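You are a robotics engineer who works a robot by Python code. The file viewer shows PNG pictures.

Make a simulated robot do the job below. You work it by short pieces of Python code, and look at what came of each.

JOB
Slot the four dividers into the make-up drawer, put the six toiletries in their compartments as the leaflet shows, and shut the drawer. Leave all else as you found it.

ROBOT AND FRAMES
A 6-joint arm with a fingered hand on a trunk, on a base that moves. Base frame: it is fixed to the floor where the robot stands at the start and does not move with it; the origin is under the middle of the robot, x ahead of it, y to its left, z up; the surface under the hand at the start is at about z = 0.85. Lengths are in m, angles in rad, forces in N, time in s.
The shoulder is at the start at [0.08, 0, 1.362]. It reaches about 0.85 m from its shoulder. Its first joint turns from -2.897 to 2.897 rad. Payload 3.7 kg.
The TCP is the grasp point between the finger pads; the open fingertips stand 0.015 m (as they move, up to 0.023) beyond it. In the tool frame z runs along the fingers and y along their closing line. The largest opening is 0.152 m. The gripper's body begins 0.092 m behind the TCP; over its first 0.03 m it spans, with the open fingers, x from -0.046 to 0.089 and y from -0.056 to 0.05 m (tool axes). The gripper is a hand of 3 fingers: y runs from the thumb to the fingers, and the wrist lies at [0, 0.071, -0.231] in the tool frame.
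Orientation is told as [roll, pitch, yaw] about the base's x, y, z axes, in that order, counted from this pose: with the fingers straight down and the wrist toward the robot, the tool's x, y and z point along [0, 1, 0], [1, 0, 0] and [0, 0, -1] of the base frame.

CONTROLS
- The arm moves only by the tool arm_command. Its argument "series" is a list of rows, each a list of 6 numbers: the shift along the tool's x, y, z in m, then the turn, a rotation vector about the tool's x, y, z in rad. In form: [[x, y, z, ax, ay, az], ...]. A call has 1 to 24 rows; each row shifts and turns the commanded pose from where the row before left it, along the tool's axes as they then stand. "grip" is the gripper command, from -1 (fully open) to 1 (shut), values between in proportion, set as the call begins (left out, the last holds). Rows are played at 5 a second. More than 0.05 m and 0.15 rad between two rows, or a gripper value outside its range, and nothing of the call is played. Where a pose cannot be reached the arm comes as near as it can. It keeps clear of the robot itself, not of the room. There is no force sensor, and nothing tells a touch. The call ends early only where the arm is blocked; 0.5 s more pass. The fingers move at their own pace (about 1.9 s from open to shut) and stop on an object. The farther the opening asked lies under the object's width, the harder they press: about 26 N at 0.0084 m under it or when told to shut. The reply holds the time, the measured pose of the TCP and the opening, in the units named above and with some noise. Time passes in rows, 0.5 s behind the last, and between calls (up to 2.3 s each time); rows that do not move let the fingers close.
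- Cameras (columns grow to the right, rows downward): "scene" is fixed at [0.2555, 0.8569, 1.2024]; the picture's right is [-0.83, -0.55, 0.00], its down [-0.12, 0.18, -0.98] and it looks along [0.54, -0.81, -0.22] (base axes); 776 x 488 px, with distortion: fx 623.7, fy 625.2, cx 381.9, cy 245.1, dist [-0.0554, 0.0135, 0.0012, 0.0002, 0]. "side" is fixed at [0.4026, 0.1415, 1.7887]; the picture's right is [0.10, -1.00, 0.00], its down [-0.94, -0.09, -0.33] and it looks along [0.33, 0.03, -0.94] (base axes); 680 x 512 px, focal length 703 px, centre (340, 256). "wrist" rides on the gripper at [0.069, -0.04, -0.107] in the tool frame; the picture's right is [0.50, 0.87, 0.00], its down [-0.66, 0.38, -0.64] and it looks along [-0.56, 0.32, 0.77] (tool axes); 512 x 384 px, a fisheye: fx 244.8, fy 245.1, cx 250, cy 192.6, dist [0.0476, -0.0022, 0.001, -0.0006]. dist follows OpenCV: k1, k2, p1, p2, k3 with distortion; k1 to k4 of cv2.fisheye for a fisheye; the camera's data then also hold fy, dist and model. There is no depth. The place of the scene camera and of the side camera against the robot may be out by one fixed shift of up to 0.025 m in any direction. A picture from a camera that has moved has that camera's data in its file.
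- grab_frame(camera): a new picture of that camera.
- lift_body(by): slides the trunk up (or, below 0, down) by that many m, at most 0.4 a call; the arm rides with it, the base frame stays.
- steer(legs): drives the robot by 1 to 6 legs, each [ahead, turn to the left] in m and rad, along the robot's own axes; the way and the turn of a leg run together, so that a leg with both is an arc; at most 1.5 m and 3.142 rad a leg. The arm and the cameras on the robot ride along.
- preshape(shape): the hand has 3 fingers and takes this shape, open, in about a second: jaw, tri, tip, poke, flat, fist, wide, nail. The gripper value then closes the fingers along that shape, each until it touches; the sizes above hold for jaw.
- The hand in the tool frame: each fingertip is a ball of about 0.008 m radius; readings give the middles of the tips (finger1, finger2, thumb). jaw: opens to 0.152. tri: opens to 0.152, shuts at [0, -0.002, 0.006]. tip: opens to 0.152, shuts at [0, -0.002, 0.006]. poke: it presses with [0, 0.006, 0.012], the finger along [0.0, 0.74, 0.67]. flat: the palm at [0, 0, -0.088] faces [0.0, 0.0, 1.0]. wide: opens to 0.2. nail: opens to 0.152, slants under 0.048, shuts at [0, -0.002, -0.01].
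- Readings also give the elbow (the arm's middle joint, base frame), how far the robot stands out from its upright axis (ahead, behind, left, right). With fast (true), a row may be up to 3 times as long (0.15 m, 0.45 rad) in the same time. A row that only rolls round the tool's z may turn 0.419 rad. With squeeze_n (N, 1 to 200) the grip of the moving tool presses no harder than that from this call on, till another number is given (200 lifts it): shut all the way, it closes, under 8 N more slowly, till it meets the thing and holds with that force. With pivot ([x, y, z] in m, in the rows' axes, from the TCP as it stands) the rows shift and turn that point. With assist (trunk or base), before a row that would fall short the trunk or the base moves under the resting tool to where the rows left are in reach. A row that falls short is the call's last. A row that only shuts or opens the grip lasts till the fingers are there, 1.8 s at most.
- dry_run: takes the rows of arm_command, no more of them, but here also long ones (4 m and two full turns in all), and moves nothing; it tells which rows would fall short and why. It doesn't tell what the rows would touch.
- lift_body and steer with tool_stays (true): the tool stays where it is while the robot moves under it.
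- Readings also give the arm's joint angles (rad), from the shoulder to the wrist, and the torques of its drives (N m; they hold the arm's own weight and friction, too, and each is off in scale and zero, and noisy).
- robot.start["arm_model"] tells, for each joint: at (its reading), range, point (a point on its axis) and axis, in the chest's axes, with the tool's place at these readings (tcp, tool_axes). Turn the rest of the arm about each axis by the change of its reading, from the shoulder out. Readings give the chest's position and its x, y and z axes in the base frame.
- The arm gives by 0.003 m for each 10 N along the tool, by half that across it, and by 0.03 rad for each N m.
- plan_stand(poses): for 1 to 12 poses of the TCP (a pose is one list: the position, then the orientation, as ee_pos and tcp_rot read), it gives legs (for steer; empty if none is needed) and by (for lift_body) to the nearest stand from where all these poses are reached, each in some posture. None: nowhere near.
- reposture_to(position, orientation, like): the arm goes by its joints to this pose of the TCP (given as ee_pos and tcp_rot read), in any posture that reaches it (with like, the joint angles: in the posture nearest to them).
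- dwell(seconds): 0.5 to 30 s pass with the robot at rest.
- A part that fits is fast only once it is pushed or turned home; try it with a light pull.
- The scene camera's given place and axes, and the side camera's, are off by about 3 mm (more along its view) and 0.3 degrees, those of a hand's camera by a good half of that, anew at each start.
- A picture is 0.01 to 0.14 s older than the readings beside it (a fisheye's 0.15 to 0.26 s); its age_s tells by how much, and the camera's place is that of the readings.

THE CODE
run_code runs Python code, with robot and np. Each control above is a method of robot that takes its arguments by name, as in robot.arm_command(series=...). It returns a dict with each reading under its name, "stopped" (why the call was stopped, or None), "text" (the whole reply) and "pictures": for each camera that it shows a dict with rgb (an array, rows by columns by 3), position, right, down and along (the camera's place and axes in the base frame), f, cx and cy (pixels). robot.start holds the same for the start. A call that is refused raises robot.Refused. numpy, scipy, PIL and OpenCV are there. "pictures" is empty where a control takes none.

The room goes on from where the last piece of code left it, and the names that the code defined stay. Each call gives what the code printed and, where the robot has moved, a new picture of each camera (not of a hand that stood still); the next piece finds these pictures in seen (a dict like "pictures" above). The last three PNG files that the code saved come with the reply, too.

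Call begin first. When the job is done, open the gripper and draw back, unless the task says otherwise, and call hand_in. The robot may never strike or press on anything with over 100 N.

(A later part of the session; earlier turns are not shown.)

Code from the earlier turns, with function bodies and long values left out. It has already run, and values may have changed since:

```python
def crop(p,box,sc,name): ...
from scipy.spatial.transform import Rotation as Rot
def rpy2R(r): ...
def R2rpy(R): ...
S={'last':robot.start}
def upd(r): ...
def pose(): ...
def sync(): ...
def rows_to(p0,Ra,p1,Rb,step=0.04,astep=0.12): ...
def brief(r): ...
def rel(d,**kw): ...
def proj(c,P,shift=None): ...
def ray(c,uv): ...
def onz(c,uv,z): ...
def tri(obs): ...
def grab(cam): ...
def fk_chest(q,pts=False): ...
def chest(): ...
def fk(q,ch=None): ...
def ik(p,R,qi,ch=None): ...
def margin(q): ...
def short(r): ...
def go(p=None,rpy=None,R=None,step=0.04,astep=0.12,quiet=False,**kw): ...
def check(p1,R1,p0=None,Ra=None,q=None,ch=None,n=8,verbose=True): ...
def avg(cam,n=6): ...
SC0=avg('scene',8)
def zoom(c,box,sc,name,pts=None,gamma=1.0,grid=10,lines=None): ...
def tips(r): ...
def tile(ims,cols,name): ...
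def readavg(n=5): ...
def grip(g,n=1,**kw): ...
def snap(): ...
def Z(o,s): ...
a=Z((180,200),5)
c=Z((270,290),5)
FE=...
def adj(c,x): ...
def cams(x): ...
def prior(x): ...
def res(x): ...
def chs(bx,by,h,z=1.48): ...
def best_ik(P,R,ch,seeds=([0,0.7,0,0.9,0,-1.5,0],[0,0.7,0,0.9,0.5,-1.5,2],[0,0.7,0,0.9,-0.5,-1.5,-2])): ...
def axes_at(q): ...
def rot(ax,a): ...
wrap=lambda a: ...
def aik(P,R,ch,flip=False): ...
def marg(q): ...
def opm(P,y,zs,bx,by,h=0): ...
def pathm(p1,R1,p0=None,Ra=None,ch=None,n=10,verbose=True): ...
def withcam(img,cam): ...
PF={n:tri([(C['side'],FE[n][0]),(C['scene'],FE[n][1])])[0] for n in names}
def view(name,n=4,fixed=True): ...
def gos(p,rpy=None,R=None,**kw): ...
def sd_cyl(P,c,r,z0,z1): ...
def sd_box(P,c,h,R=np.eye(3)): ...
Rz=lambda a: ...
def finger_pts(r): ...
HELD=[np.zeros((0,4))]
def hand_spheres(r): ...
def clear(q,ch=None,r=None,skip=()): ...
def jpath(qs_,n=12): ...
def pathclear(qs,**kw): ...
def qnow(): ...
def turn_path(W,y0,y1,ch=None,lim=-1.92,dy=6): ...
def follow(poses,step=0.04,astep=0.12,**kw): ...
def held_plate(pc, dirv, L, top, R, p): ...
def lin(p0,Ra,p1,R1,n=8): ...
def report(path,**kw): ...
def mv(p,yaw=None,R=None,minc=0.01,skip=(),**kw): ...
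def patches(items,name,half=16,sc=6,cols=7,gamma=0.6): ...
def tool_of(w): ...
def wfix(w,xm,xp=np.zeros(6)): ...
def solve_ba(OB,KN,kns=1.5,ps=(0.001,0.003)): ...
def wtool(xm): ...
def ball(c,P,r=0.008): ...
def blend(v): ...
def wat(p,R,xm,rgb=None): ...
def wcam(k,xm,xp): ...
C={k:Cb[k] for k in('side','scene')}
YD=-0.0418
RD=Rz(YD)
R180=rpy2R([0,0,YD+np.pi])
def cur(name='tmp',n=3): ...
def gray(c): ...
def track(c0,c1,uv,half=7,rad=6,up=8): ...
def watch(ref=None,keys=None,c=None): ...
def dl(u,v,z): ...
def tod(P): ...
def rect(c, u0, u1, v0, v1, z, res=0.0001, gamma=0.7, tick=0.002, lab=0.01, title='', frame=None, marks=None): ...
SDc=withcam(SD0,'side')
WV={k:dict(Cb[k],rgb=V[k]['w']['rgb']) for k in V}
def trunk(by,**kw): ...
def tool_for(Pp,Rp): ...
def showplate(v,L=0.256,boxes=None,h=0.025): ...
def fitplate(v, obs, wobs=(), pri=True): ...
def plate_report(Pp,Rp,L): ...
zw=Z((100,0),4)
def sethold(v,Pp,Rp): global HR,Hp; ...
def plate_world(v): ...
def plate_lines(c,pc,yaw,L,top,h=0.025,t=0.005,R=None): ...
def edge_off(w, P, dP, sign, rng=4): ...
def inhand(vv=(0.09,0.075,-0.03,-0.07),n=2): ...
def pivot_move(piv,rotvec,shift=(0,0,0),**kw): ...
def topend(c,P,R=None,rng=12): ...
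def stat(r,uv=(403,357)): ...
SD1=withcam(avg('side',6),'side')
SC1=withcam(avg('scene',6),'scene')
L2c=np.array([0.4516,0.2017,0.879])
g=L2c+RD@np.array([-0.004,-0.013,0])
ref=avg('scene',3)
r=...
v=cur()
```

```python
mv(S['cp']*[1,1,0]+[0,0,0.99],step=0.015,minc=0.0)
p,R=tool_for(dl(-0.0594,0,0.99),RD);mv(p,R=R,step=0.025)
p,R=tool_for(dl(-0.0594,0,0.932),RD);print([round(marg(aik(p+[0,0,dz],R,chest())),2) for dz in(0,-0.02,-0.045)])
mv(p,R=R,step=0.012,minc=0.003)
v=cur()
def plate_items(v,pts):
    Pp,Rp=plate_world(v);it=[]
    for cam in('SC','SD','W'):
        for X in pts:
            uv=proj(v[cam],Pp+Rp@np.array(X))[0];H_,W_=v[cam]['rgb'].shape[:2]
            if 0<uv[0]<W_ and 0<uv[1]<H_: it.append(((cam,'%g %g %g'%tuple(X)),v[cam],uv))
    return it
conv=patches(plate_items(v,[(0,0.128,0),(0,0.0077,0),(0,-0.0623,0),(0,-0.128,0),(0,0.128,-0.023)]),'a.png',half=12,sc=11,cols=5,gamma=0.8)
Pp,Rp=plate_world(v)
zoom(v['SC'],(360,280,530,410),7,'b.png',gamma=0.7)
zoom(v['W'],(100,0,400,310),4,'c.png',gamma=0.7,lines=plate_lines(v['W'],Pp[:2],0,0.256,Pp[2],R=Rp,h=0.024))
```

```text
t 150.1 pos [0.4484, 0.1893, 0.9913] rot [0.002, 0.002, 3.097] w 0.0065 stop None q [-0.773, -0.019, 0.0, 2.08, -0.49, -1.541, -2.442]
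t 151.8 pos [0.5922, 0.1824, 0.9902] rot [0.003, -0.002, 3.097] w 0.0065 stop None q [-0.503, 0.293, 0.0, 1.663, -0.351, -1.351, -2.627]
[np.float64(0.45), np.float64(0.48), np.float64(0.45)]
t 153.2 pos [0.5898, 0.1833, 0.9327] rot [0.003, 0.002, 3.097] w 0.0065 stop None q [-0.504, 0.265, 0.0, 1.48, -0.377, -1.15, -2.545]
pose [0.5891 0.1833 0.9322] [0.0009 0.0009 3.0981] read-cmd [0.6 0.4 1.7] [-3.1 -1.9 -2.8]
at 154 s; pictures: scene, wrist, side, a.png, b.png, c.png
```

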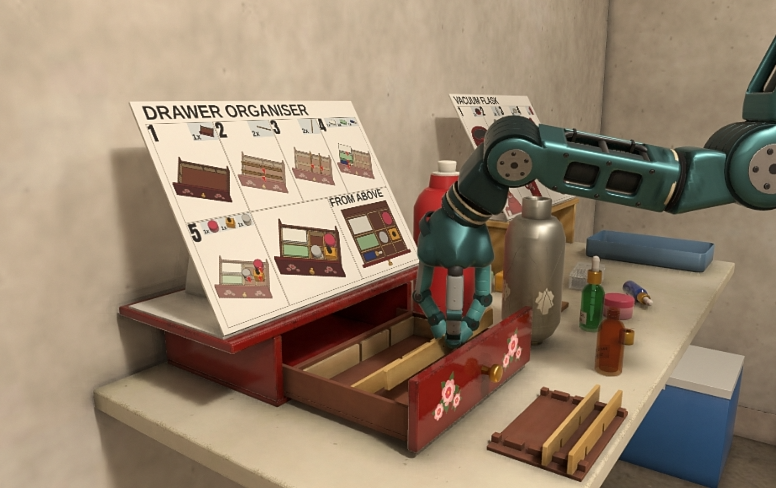

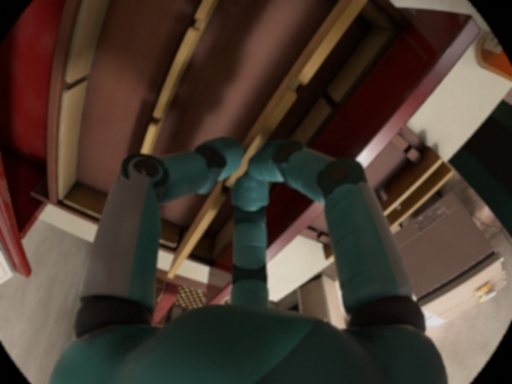

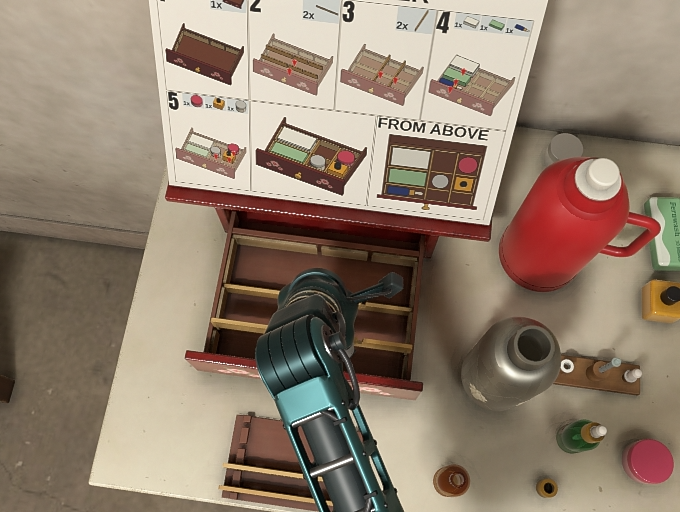

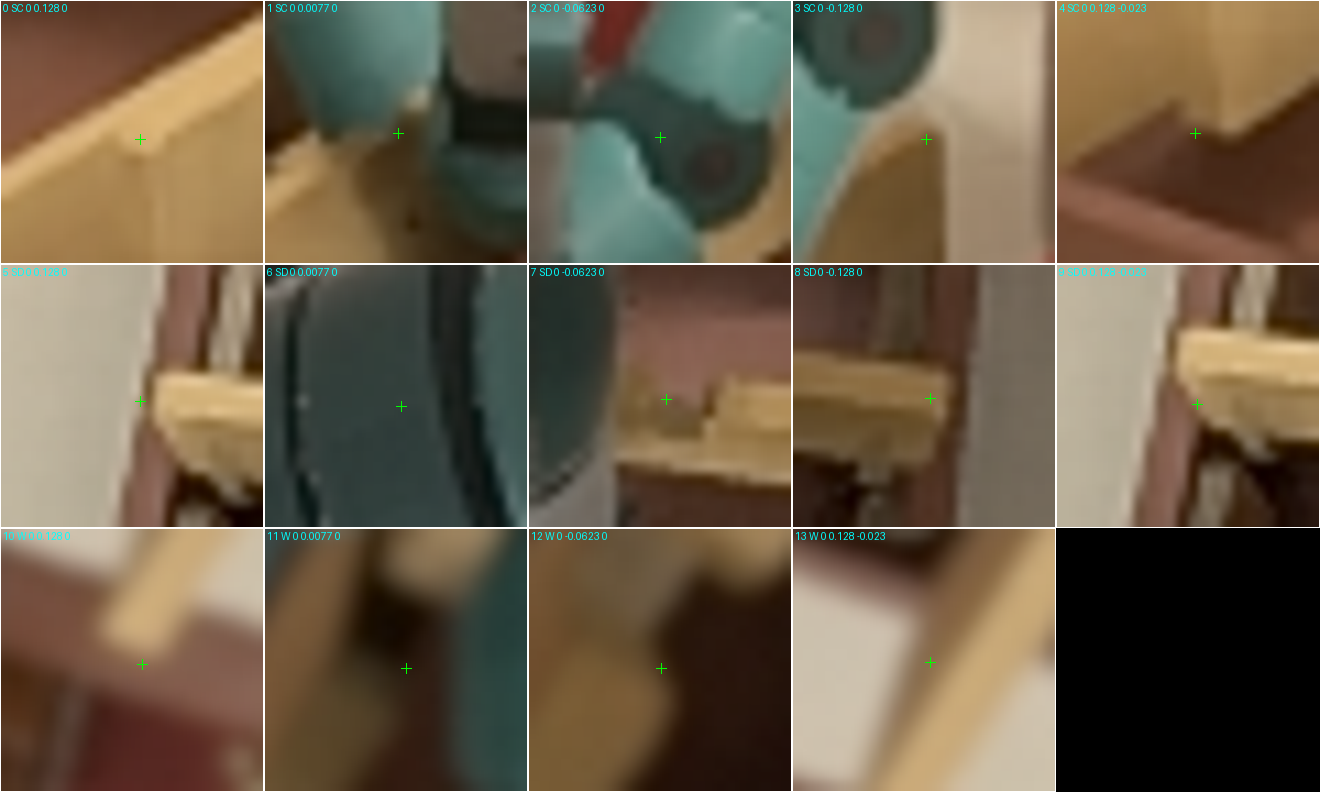

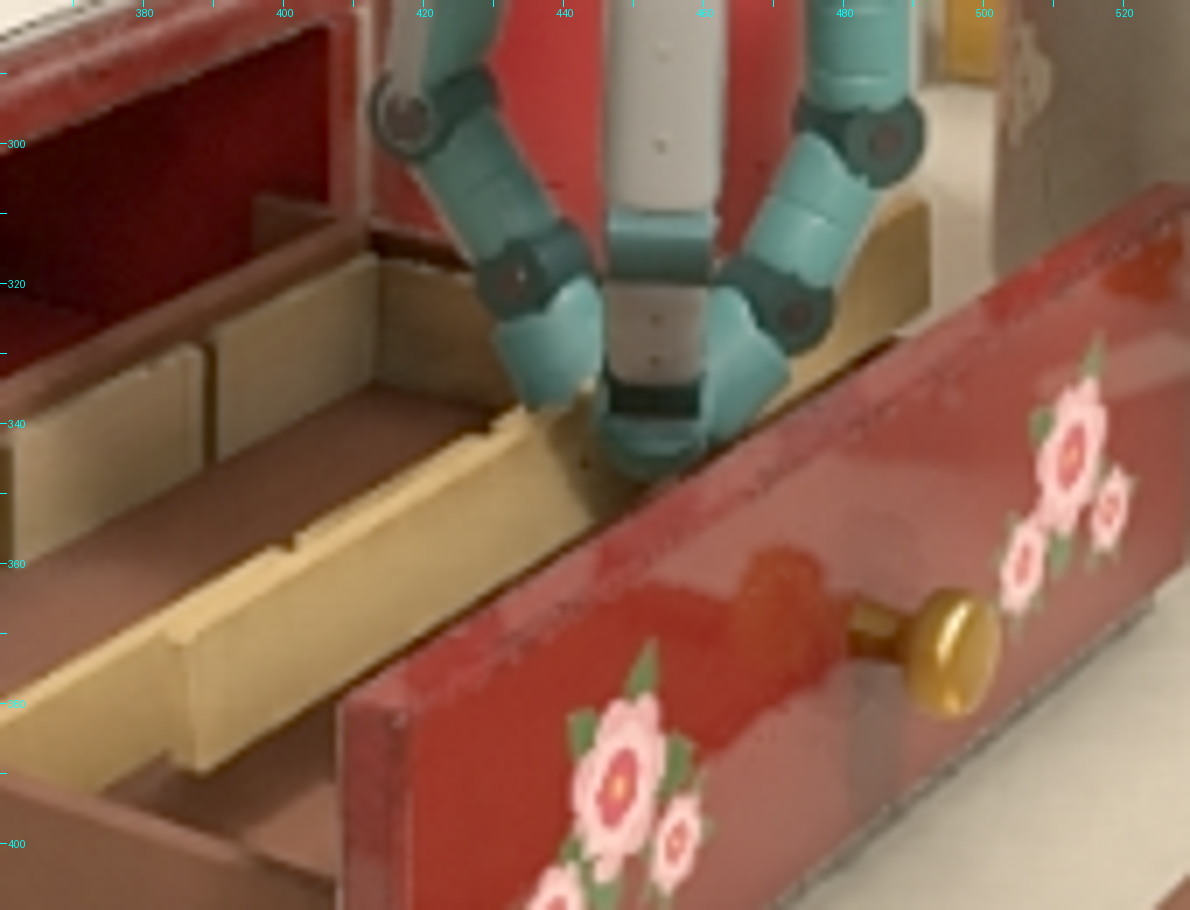

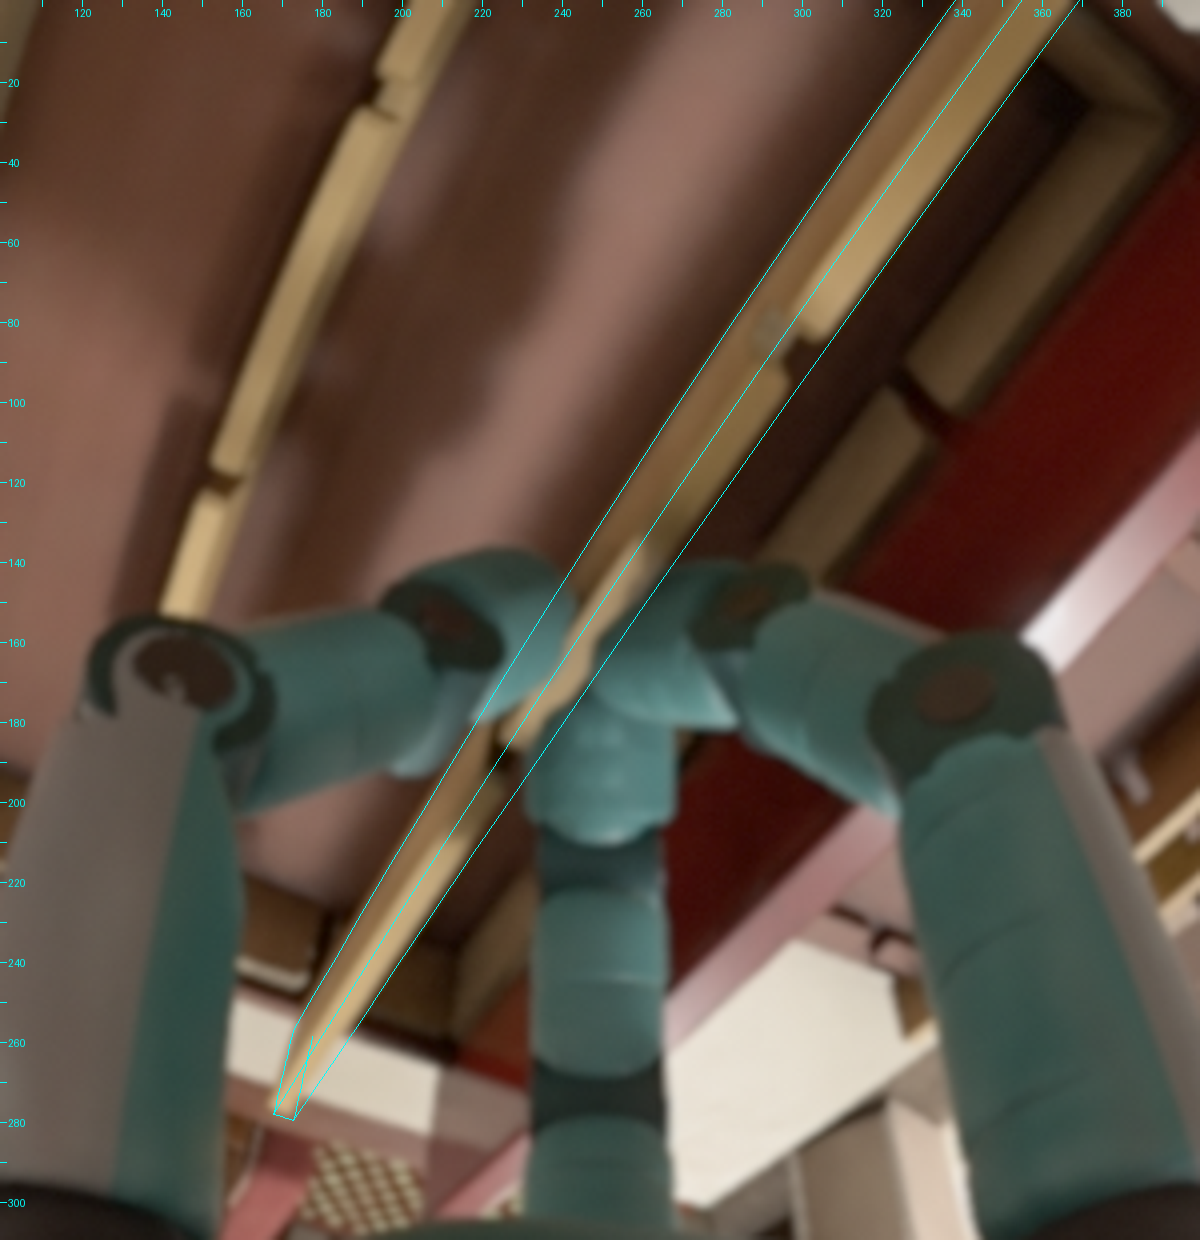

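```python
def mkobs(conv,L):
    o=[]
    for X,Y in L:
        (cam,s_),uv=conv(X,Y);o.append((cam,tuple(map(float,s_.split())),uv))
    return o
obs=mkobs(conv,[(135,143),(922,120),(1205,127),(156,392),(685,397),(948,393),(130,648),(385,625),(675,605)])
wobs=[(PF['FBb'],zw(897,372)),(dl(0.0005,0.0075,0.891),zw(222,483)),(dl(0.0004,-0.0625,0.891),zw(378,92))]
Pp,Rp,pp,RR=fitplate(v,obs,wobs);plate_report(Pp,Rp,0.256);print(Rot.from_matrix(Rp@RD.T).as_rotvec())
sethold(v,Pp,Rp)
p,R=tool_for(dl(-0.0594,0,0.927),RD);print(p,R2rpy(R))
mv(p,R=R,step=0.005,astep=0.02,minc=0.0)
v=cur()
def endviews(v,u,ztop):
    ims=[]
    for vv in(0.128,-0.128):
        ims+=[rect(v['SD'],u-0.016,u+0.016,vv-0.018,vv+0.018,ztop,title='top %.4f'%ztop,marks=[(u,vv)]),rect(v['SD'],u-0.016,u+0.016,vv-0.018,vv+0.018,ztop-0.024,title='bottom',marks=[(u-0.0025,vv)]),rect(SD1,u-0.016,u+0.016,vv-0.018,vv+0.018,0.895,title='empty',marks=[(u,vv)])]
    return ims
tile(endviews(v,-0.0594,0.927),3,'b.png')
tile(showplate(v,h=0.024),3,'a.png')
```

```text
res [[0.7, -1.5], [1.2, 0.5], [-0.5, 0.8], [0.8, -0.0], [-0.4, -1.4], [0.1, -0.5], [-0.1, -0.9], [1.8, 0.9], [-0.5, 0.2], [-0.5, -0.4], [-1.5, -0.1], [1.5, 0.2]]
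hand corr [-0.4734  0.8639 -0.2525 -0.5889 -0.5296 -0.5642]
 end 1 top [-57.8 126.2 931.3] bottom [-58.9 126.  906.4]
 end -1 top [ -58.6 -129.8  933.6] bottom [ -59.6 -130.   908.7]
[-0.0072  0.0415 -0.003 ]
[0.5881 0.1848 0.9257] [-0.0088  0.0412  3.1026]
t 154.8 pos [0.5881, 0.1857, 0.9273] rot [-0.012, 0.037, 3.1] w 0.0065 stop None q [-0.515, 0.239, 0.0, 1.489, -0.398, -1.1, -2.517]
pose [0.5882 0.185  0.9264] [-0.0111  0.0393  3.102 ] read-cmd [0.  1.  1.7] [ 3.3  4.1 -1.5]
at 155 s; pictures: scene, wrist, side, b.png, a.png
```

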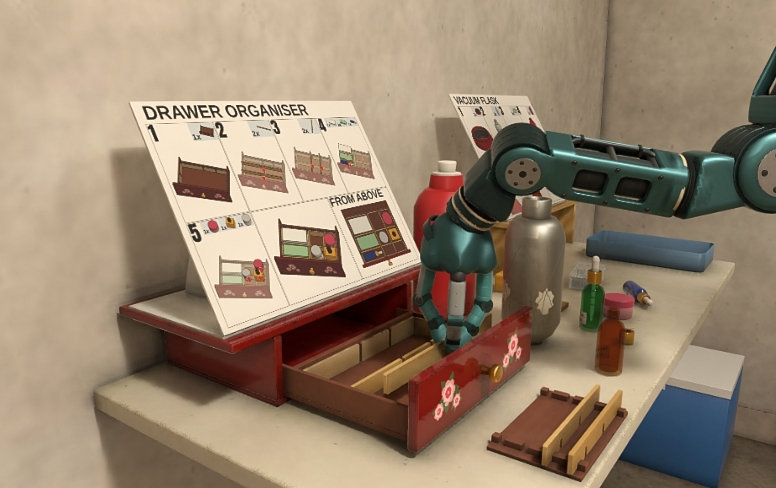

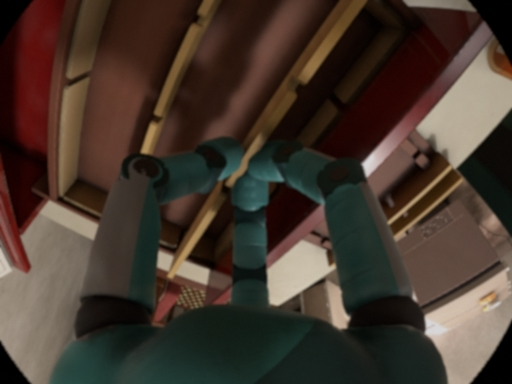

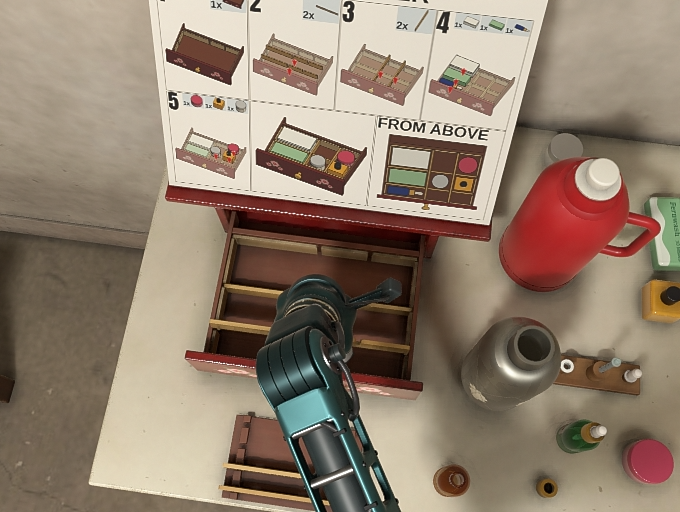

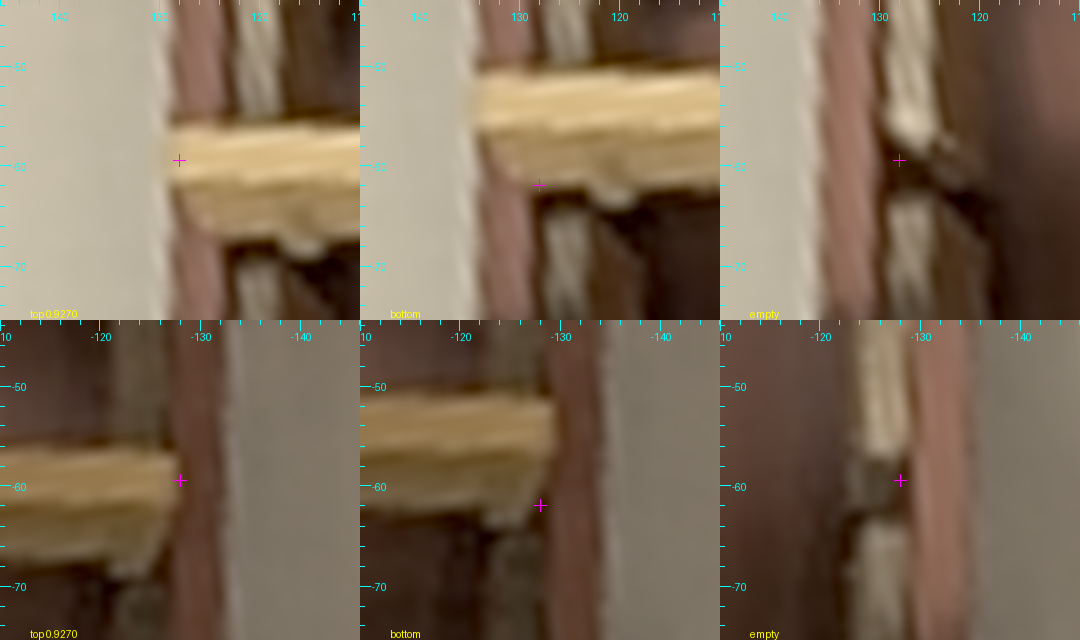

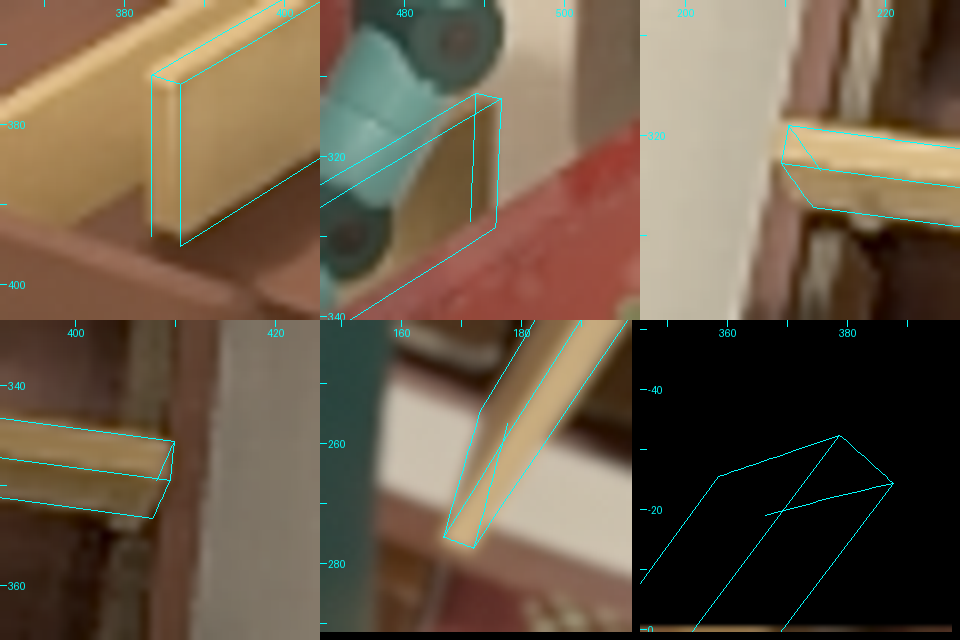

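```python
VV=(-0.09,-0.075,0.04,0.08)
o0,w0=inhand(VV);print(o0)
sref=avg('scene',3)
def stat2(r,tr):
    o,w=inhand(VV);s_=avg('scene',2)
    print(S['cp'][2].round(4),((np.array(r['ee_pos'])-S['cp'])*1e3).round(1),(o-o0).round(1),[track(sref,s_,*t).round(1).tolist() for t in tr]);return np.abs(o-o0).max()
for z in(0.924,0.921,0.918,0.915,0.912,0.909):
    p,R=tool_for(dl(-0.0597,-0.0004,z),RD);r=go(p,R=R,step=0.003,quiet=True)
    if stat2(r,[((385,375),4,16),((490,314),3,16),((495,374),6,4)])>1.0: break
v=cur();tile(showplate(v,h=0.024),3,'a.png')
```

```text
[-1.5  0.7 -1.2  0.6  0.   0.2  0.2  0.1]
0.9227 [ 1.4 -0.1  1.8] [ 0.1  0.   0.   0.   0.  -0.1  0.1 -0.1] [[0.0, 1.2, 1.0], [-0.2, 1.1, 1.0], [0.0, -0.1, 1.0]]
0.9197 [0.8 0.3 1.9] [ 0.1  0.   0.   0.   0.   0.   0.1 -0.1] [[1.0, 4.8, 1.0], [0.4, 4.0, 1.0], [0.0, 0.0, 1.0]]
0.9167 [ 0.8 -0.   2. ] [ 0.2  0.   0.   0.   0.  -0.1  0.  -0.1] [[1.0, 7.5, 1.0], [0.4, 6.2, 1.0], [0.0, -0.1, 1.0]]
0.9137 [0.  1.7 2. ] [0.3 0.  0.2 0.  0.  0.  0.1 0. ] [[0.9, 9.2, 0.9], [0.0, 8.4, 1.0], [0.0, 0.0, 1.0]]
0.9107 [0.7 1.2 1.5] [-0.2  0.4 -0.2  0.4  0.3 -0.1  0.4 -0.2] [[0.9, 9.2, 0.9], [-0.2, 10.4, 0.9], [0.0, 0.0, 1.0]]
0.9077 [-0.4 -0.9  0.4] [-1.2  0.9 -1.   0.7  0.6 -0.4  1.  -0.8] [[1.1, 9.2, 0.9], [0.8, -1.4, 0.8], [0.0, 0.0, 1.0]]
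pose [0.5875 0.1845 0.9081] [-0.0106  0.0394  3.1015] read-cmd [-0.3 -0.9  0.7] [ 3.3  4.1 -1.5]
at 159 s; pictures: scene, wrist, side, a.png
```

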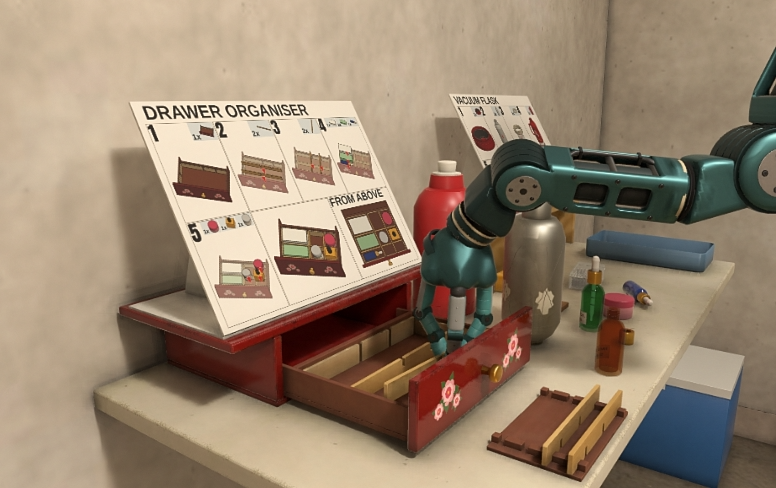

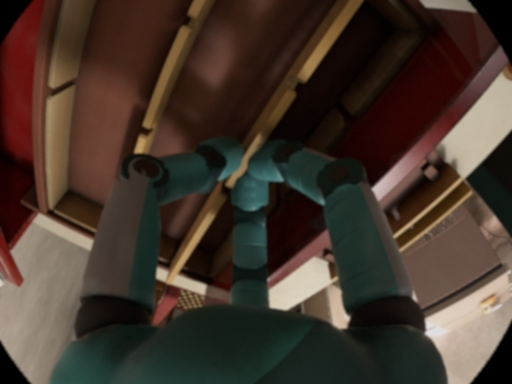

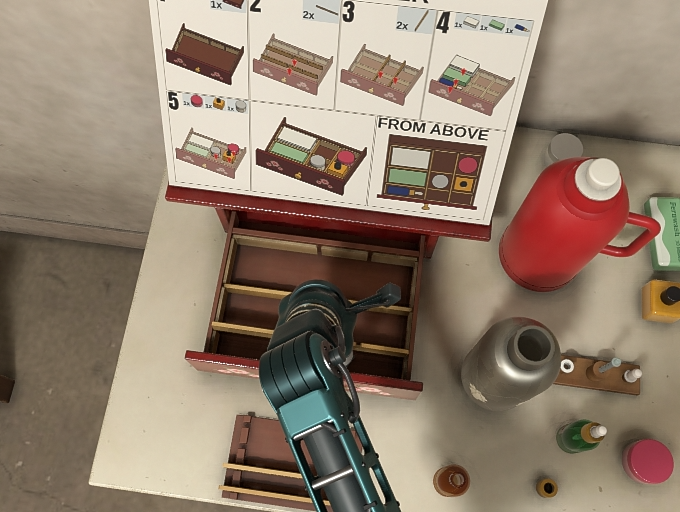

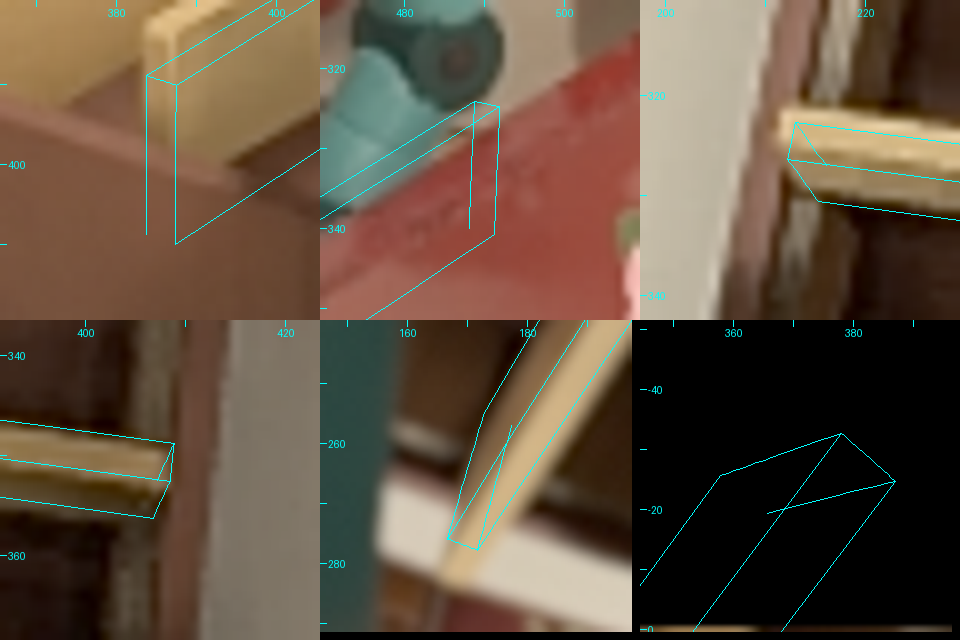

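```python
u=-0.0594
ims=[rect(v['SD'],u-0.016,u+0.016,0.11,0.146,z,title='now %.4f'%z,marks=[(u,0.128)]) for z in(0.917,0.893)]+[rect(SD1,u-0.016,u+0.016,0.11,0.146,0.893,title='empty .893',marks=[(u,0.128)])]
ims+=[rect(SD1,-0.016,0.016,0.11,0.146,0.891,title='L1 seated',marks=[(0,0.128)]),rect(SDc,-0.016,0.016,0.11,0.146,0.893,title='L1 slot empty .893',marks=[(0,0.128)])]
ims+=[rect(v['SD'],u-0.016,u+0.016,-0.146,-0.11,0.902,title='right',marks=[(u,-0.128)])]
ims+=[rect(WV[k],u-0.016,u+0.016,0.11,0.146,0.893,title=k,marks=[(u,0.128)]) for k in('v2','v4','v6')]
tile(ims,3,'a.png')
```

```text
at 159 s; pictures: a.png
```

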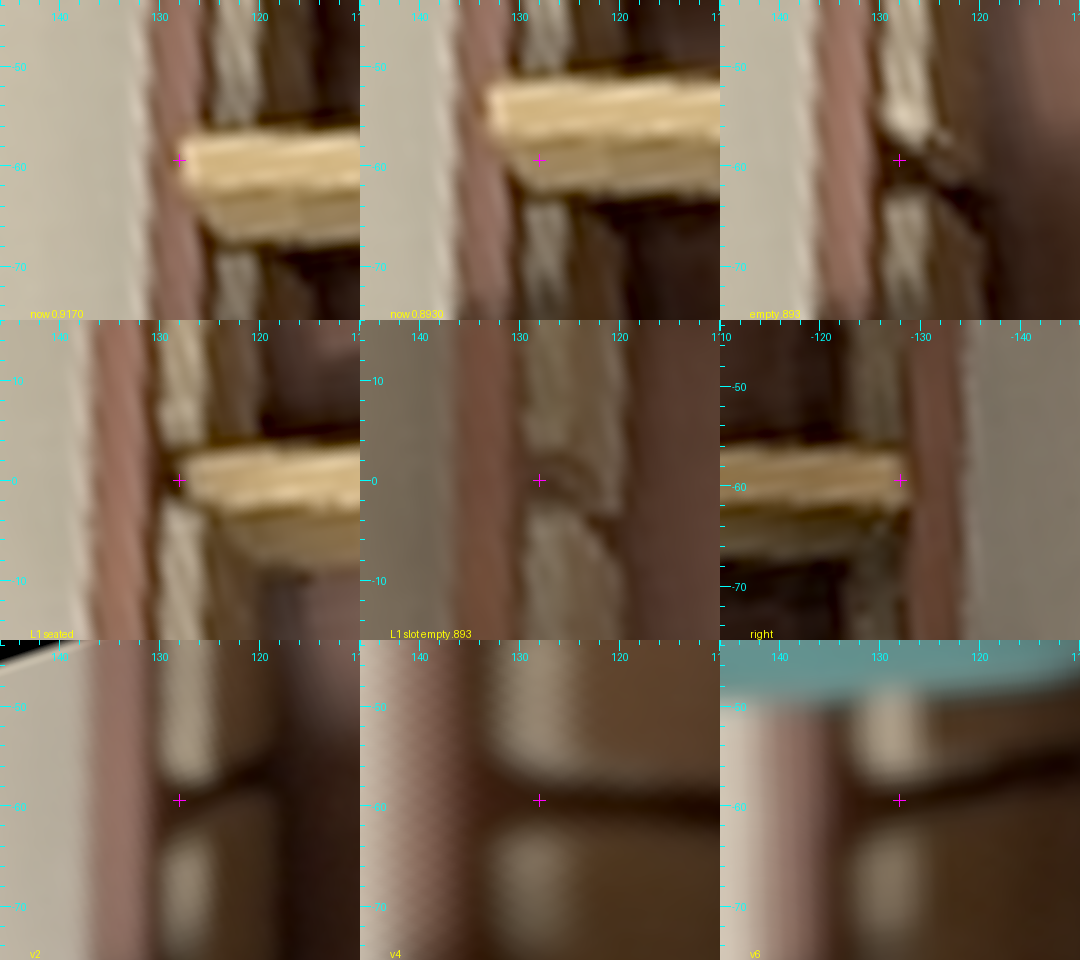

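```python
sref=avg('scene',3);tr=[((386,384),4,16),((495,374),6,4)]
r=pivot_move(dl(-0.06,-0.128,0.9),[0,0,-0.0013/0.256],quiet=True);stat2(r,tr)
r=upd(robot.dwell(seconds=0.5));stat2(r,tr)
r=rel([0,0,-0.002],quiet=True);stat2(r,tr)
```

```text
0.9077 [-0.8 -0.9  0.7] [-1.6  1.4 -1.6  1.2  0.9 -0.6  1.6 -1. ] [[0.0, 0.0, 1.0], [0.0, 0.0, 1.0]]
0.9077 [-0.8 -0.9  0.7] [-1.6  1.5 -1.6  1.1  1.  -0.6  1.6 -1.2] [[0.0, 0.0, 1.0], [0.0, 0.0, 1.0]]
0.9057 [1.4 0.3 1.5] [-1.7  1.6 -1.8  1.4  1.2 -0.9  1.9 -1.3] [[-0.2, 0.2, 1.0], [0.0, -0.1, 1.0]]
at 160 s; pictures: scene, wrist, side
```

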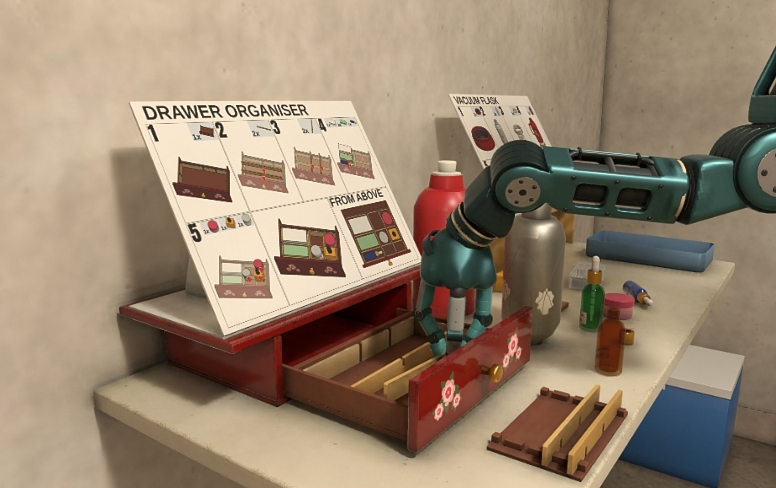

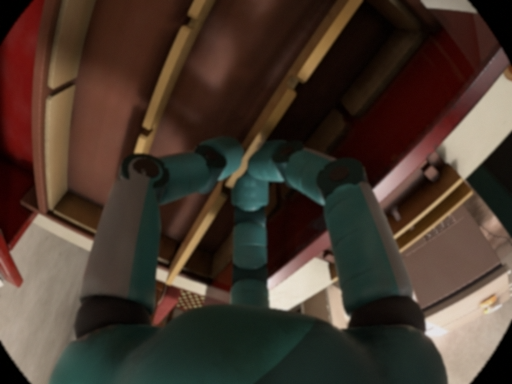

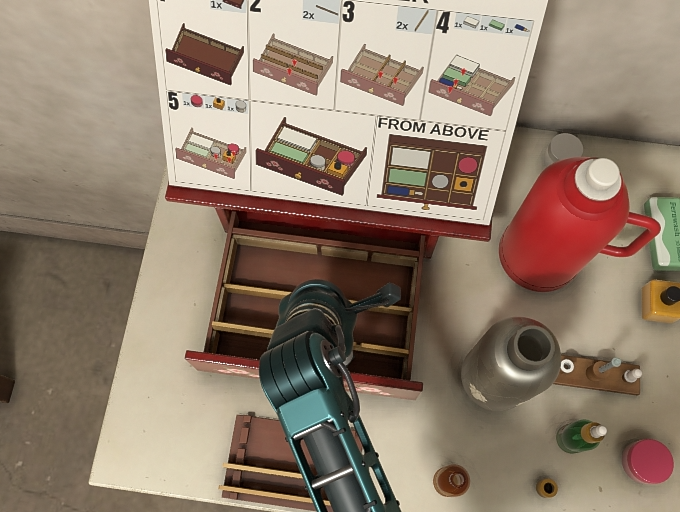

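```python
r=rel([0,0,0.003],quiet=True);stat2(r,tr)
r=pivot_move(dl(-0.06,-0.128,0.9),[0,0,-0.0012/0.256],quiet=True);stat2(r,tr)
v=cur()
ims=[rect(v['SD'],u-0.016,u+0.016,0.11,0.146,z,title='now %.4f'%z,marks=[(u,0.128)]) for z in(0.917,0.893)]
ims+=[rect(v['SD'],u-0.016,u+0.016,-0.146,-0.11,0.902,title='right',marks=[(u,-0.128)])]
tile(ims+showplate(v,h=0.024)[:3],3,'a.png')
```

```text
0.9087 [1.7 1.1 2. ] [ 0.4 -0.1  0.2 -0.1  0.   0.   0.  -0.2] [[-0.9, 4.1, 1.0], [0.0, -0.1, 1.0]]
0.9087 [0.9 0.2 1.1] [ 0.3 -0.2  0.2 -0.2 -0.   0.1  0.   0. ] [[-1.0, 4.0, 1.0], [0.0, 0.0, 1.0]]
pose [0.5891 0.1847 0.9094] [-0.0109  0.0398  3.093 ] read-cmd [0.9 0.2 1.2] [4.3 2.  0.3]
at 162 s; pictures: scene, wrist, side, a.png
```

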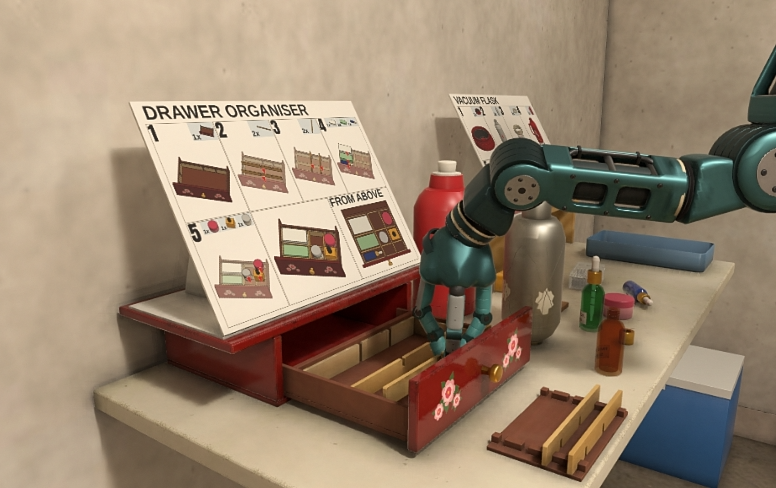

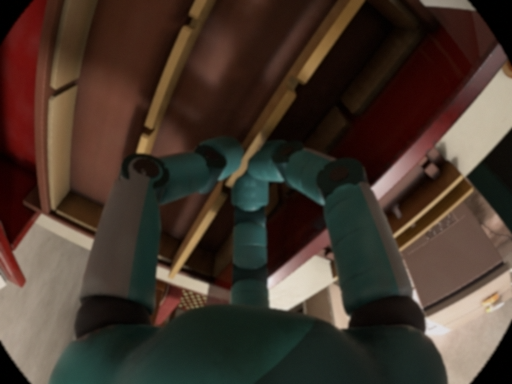

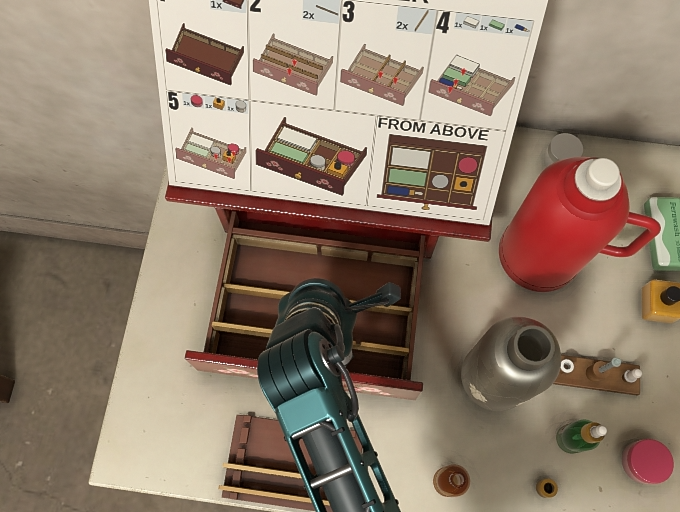

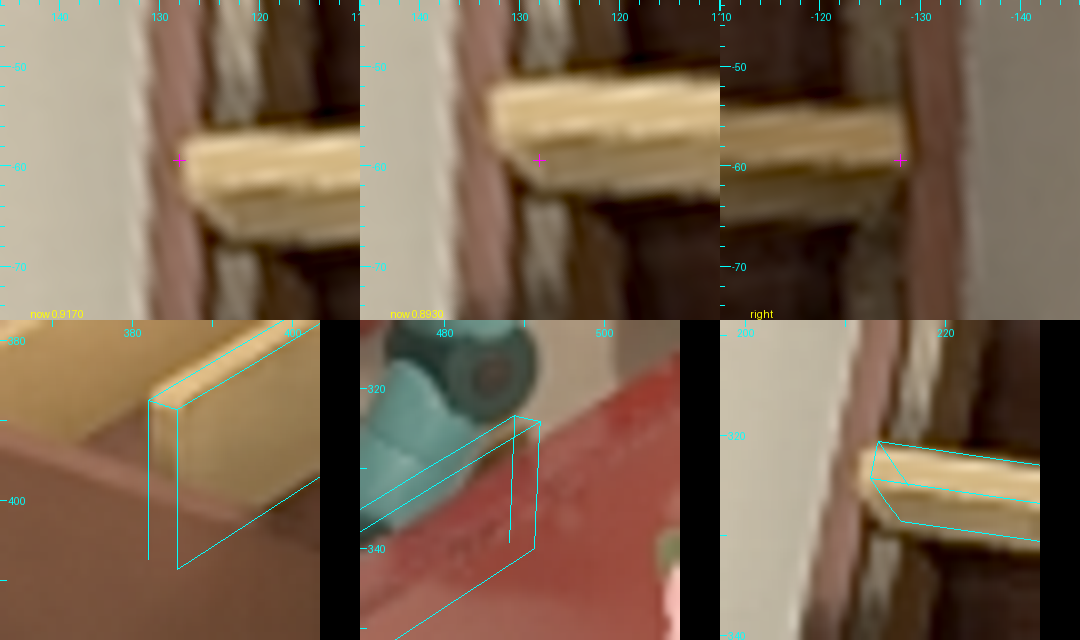

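```python
tr=[((495,374),6,4)]
r=pivot_move(dl(-0.0594,0,0.90),RD@np.array([0,0.012,0.002]),quiet=True);stat2(r,tr)
for i in range(7):
    r=rel([0,0,-0.003],quiet=True,step=0.0015);d=stat2(r,tr)
    if d>1.2: break
v=cur()
def seat(v,u,z=0.891):
    return [rect(v['SD'],u-0.016,u+0.016,vv-0.018,vv+0.018,z,title='top %.4f'%z,marks=[(u,vv)]) for vv in(0.128,-0.128)]
tile(seat(v,u)+seat({'SD':SD1},0),2,'a.png')
zoom(v['SC'],(340,300,510,420),7,'b.png',gamma=0.7)
```

```text
0.9088 [ 1.  -0.2  1.3] [-1.2  1.1 -1.   0.8  0.6 -0.6  0.9 -1.2] [[0.0, 0.0, 1.0]]
0.9058 [1.3 0.6 1.6] [-1.3  1.2 -1.2  0.9  0.7 -0.7  1.2 -1.1] [[0.0, 0.0, 1.0]]
pose [0.5892 0.1851 0.9065] [-0.0085  0.0295  3.0937] read-cmd [1.3 0.6 1.6] [-0.8 -0.8 -2.9]
at 163 s; pictures: scene, wrist, side, a.png, b.png
```

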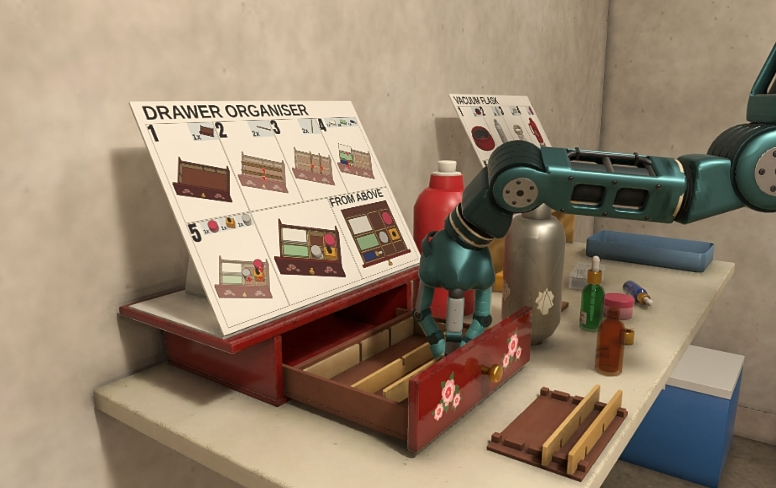

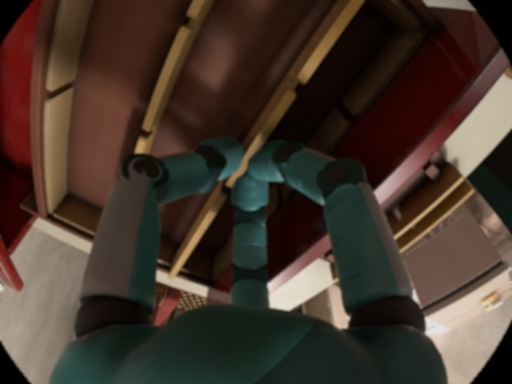

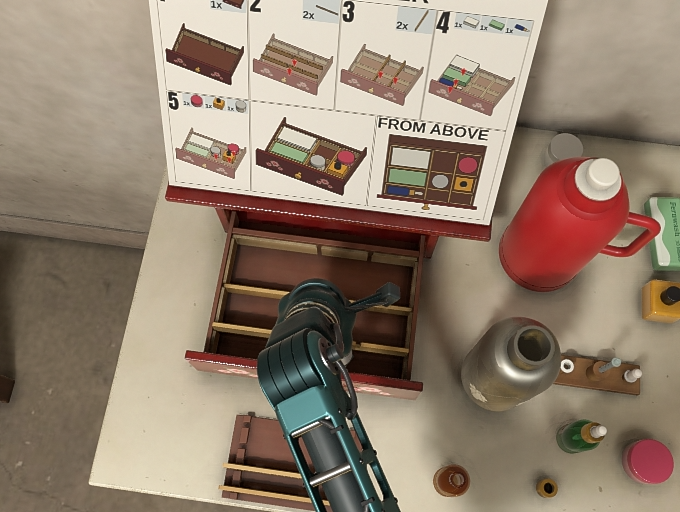

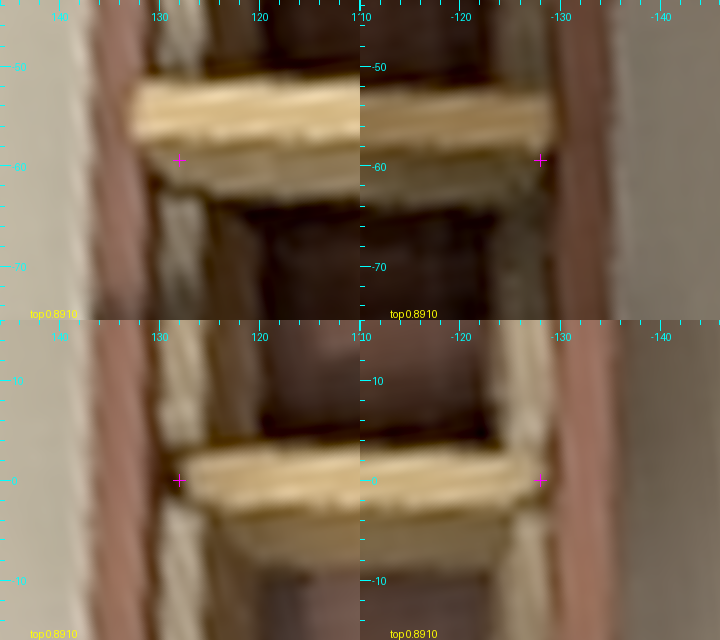

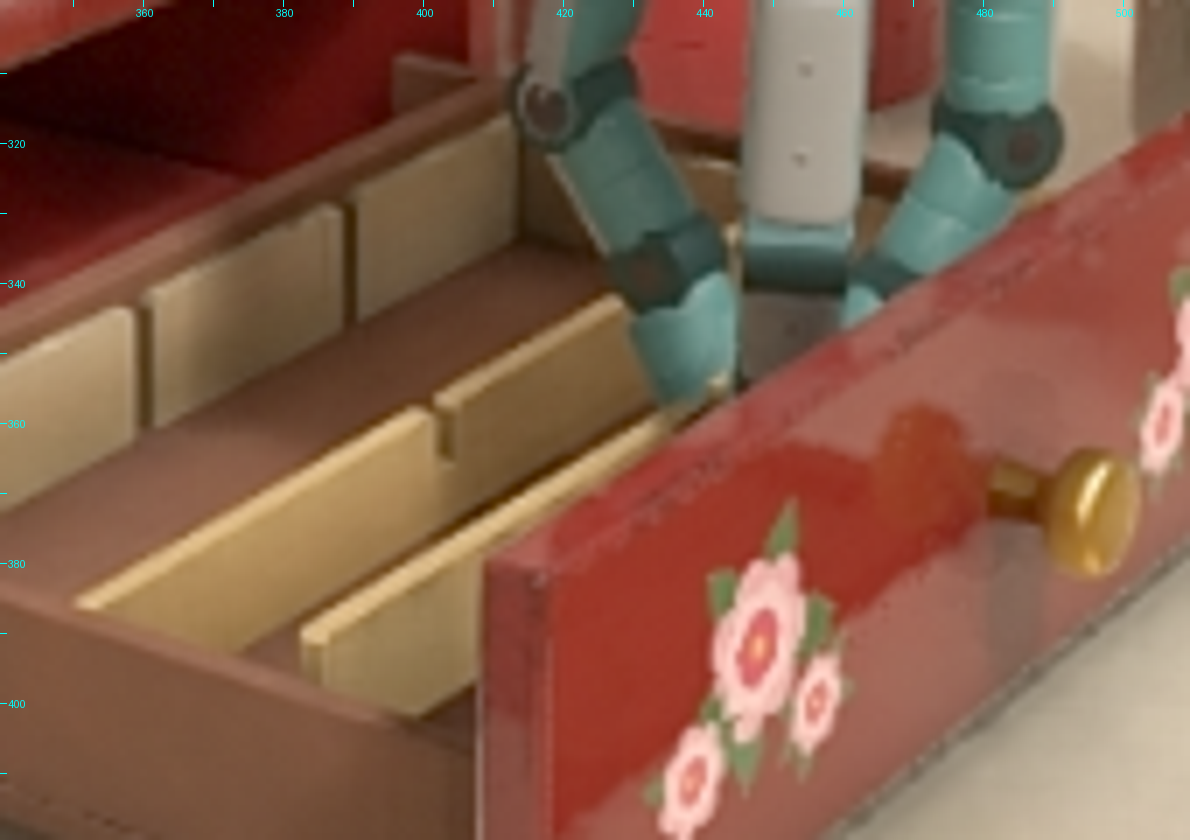

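```python
sdref=avg('side',3)
def stat3(r):
    o,w=inhand(VV);s_=avg('side',3)
    print(S['cp'][2].round(4),((np.array(r['ee_pos'])-S['cp'])*1e3).round(1),(o-o0).round(1),[track(sdref,s_,p_,4,6).round(2).tolist() for p_ in((235,326),(386,347),(302,393))]);return np.abs(o-o0).max()
r=pivot_move(dl(-0.0594,-0.03,0.90),[0,0,0.004],quiet=True);stat3(r)
for i in range(6):
    r=rel([0,0,-0.003],quiet=True,step=0.0015);d=stat3(r)
    if d>2.2: break
v=cur()
tile(seat(v,u)+seat({'SD':SD1},0),2,'a.png')
```

```text
0.9058 [1.4 0.6 1.6] [-1.3  1.2 -1.1  0.9  0.7 -0.7  1.2 -1. ] [[0.0, 0.0, 1.0], [-0.12, 0.0, 1.0], [0.0, 0.0, 1.0]]
0.9028 [-0.   1.6  1.2] [-1.2  1.1 -1.1  0.8  0.7 -0.7  1.2 -1.3] [[-3.38, 0.0, 1.0], [-3.75, 0.0, 1.0], [-0.5, 0.0, 1.0]]
0.8998 [-0.9  0.5  1.2] [-1.3  1.2 -1.2  1.   0.9 -0.8  1.3 -1.2] [[0.0, 1.0, 1.0], [0.0, 1.0, 0.99], [1.0, 0.0, 1.0]]
0.8968 [1.4 0.8 1.8] [-1.3  1.5 -1.   1.2  1.  -0.6  1.4 -1.1] [[-3.5, 1.0, 0.99], [-5.12, 0.88, 0.97], [0.25, 0.0, 1.0]]
0.8938 [0.8 0.9 3. ] [-1.3  1.7 -1.   1.5  1.2 -0.5  1.7 -1.3] [[-5.25, 1.0, 0.99], [-1.0, 2.0, 0.96], [0.5, 0.0, 0.99]]
0.8908 [1.1 0.1 1.4] [-1.1  1.9 -0.8  1.7  1.4 -0.5  2.  -1.1] [[-1.0, 2.0, 0.99], [3.12, 3.0, 0.95], [1.38, 0.0, 1.0]]
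0.8878 [0.9 0.7 2.4] [-0.8  1.8 -0.5  1.6  1.4 -0.4  1.7 -0.9] [[-0.62, 3.0, 0.97], [2.12, 3.0, 0.97], [1.12, 0.0, 0.99]]
pose [0.589  0.1849 0.8889] [-0.0076  0.0299  3.096 ] read-cmd [0.9 0.7 2.4] [-3.9 -1.6 -6. ]
at 168 s; pictures: scene, wrist, side, a.png
```

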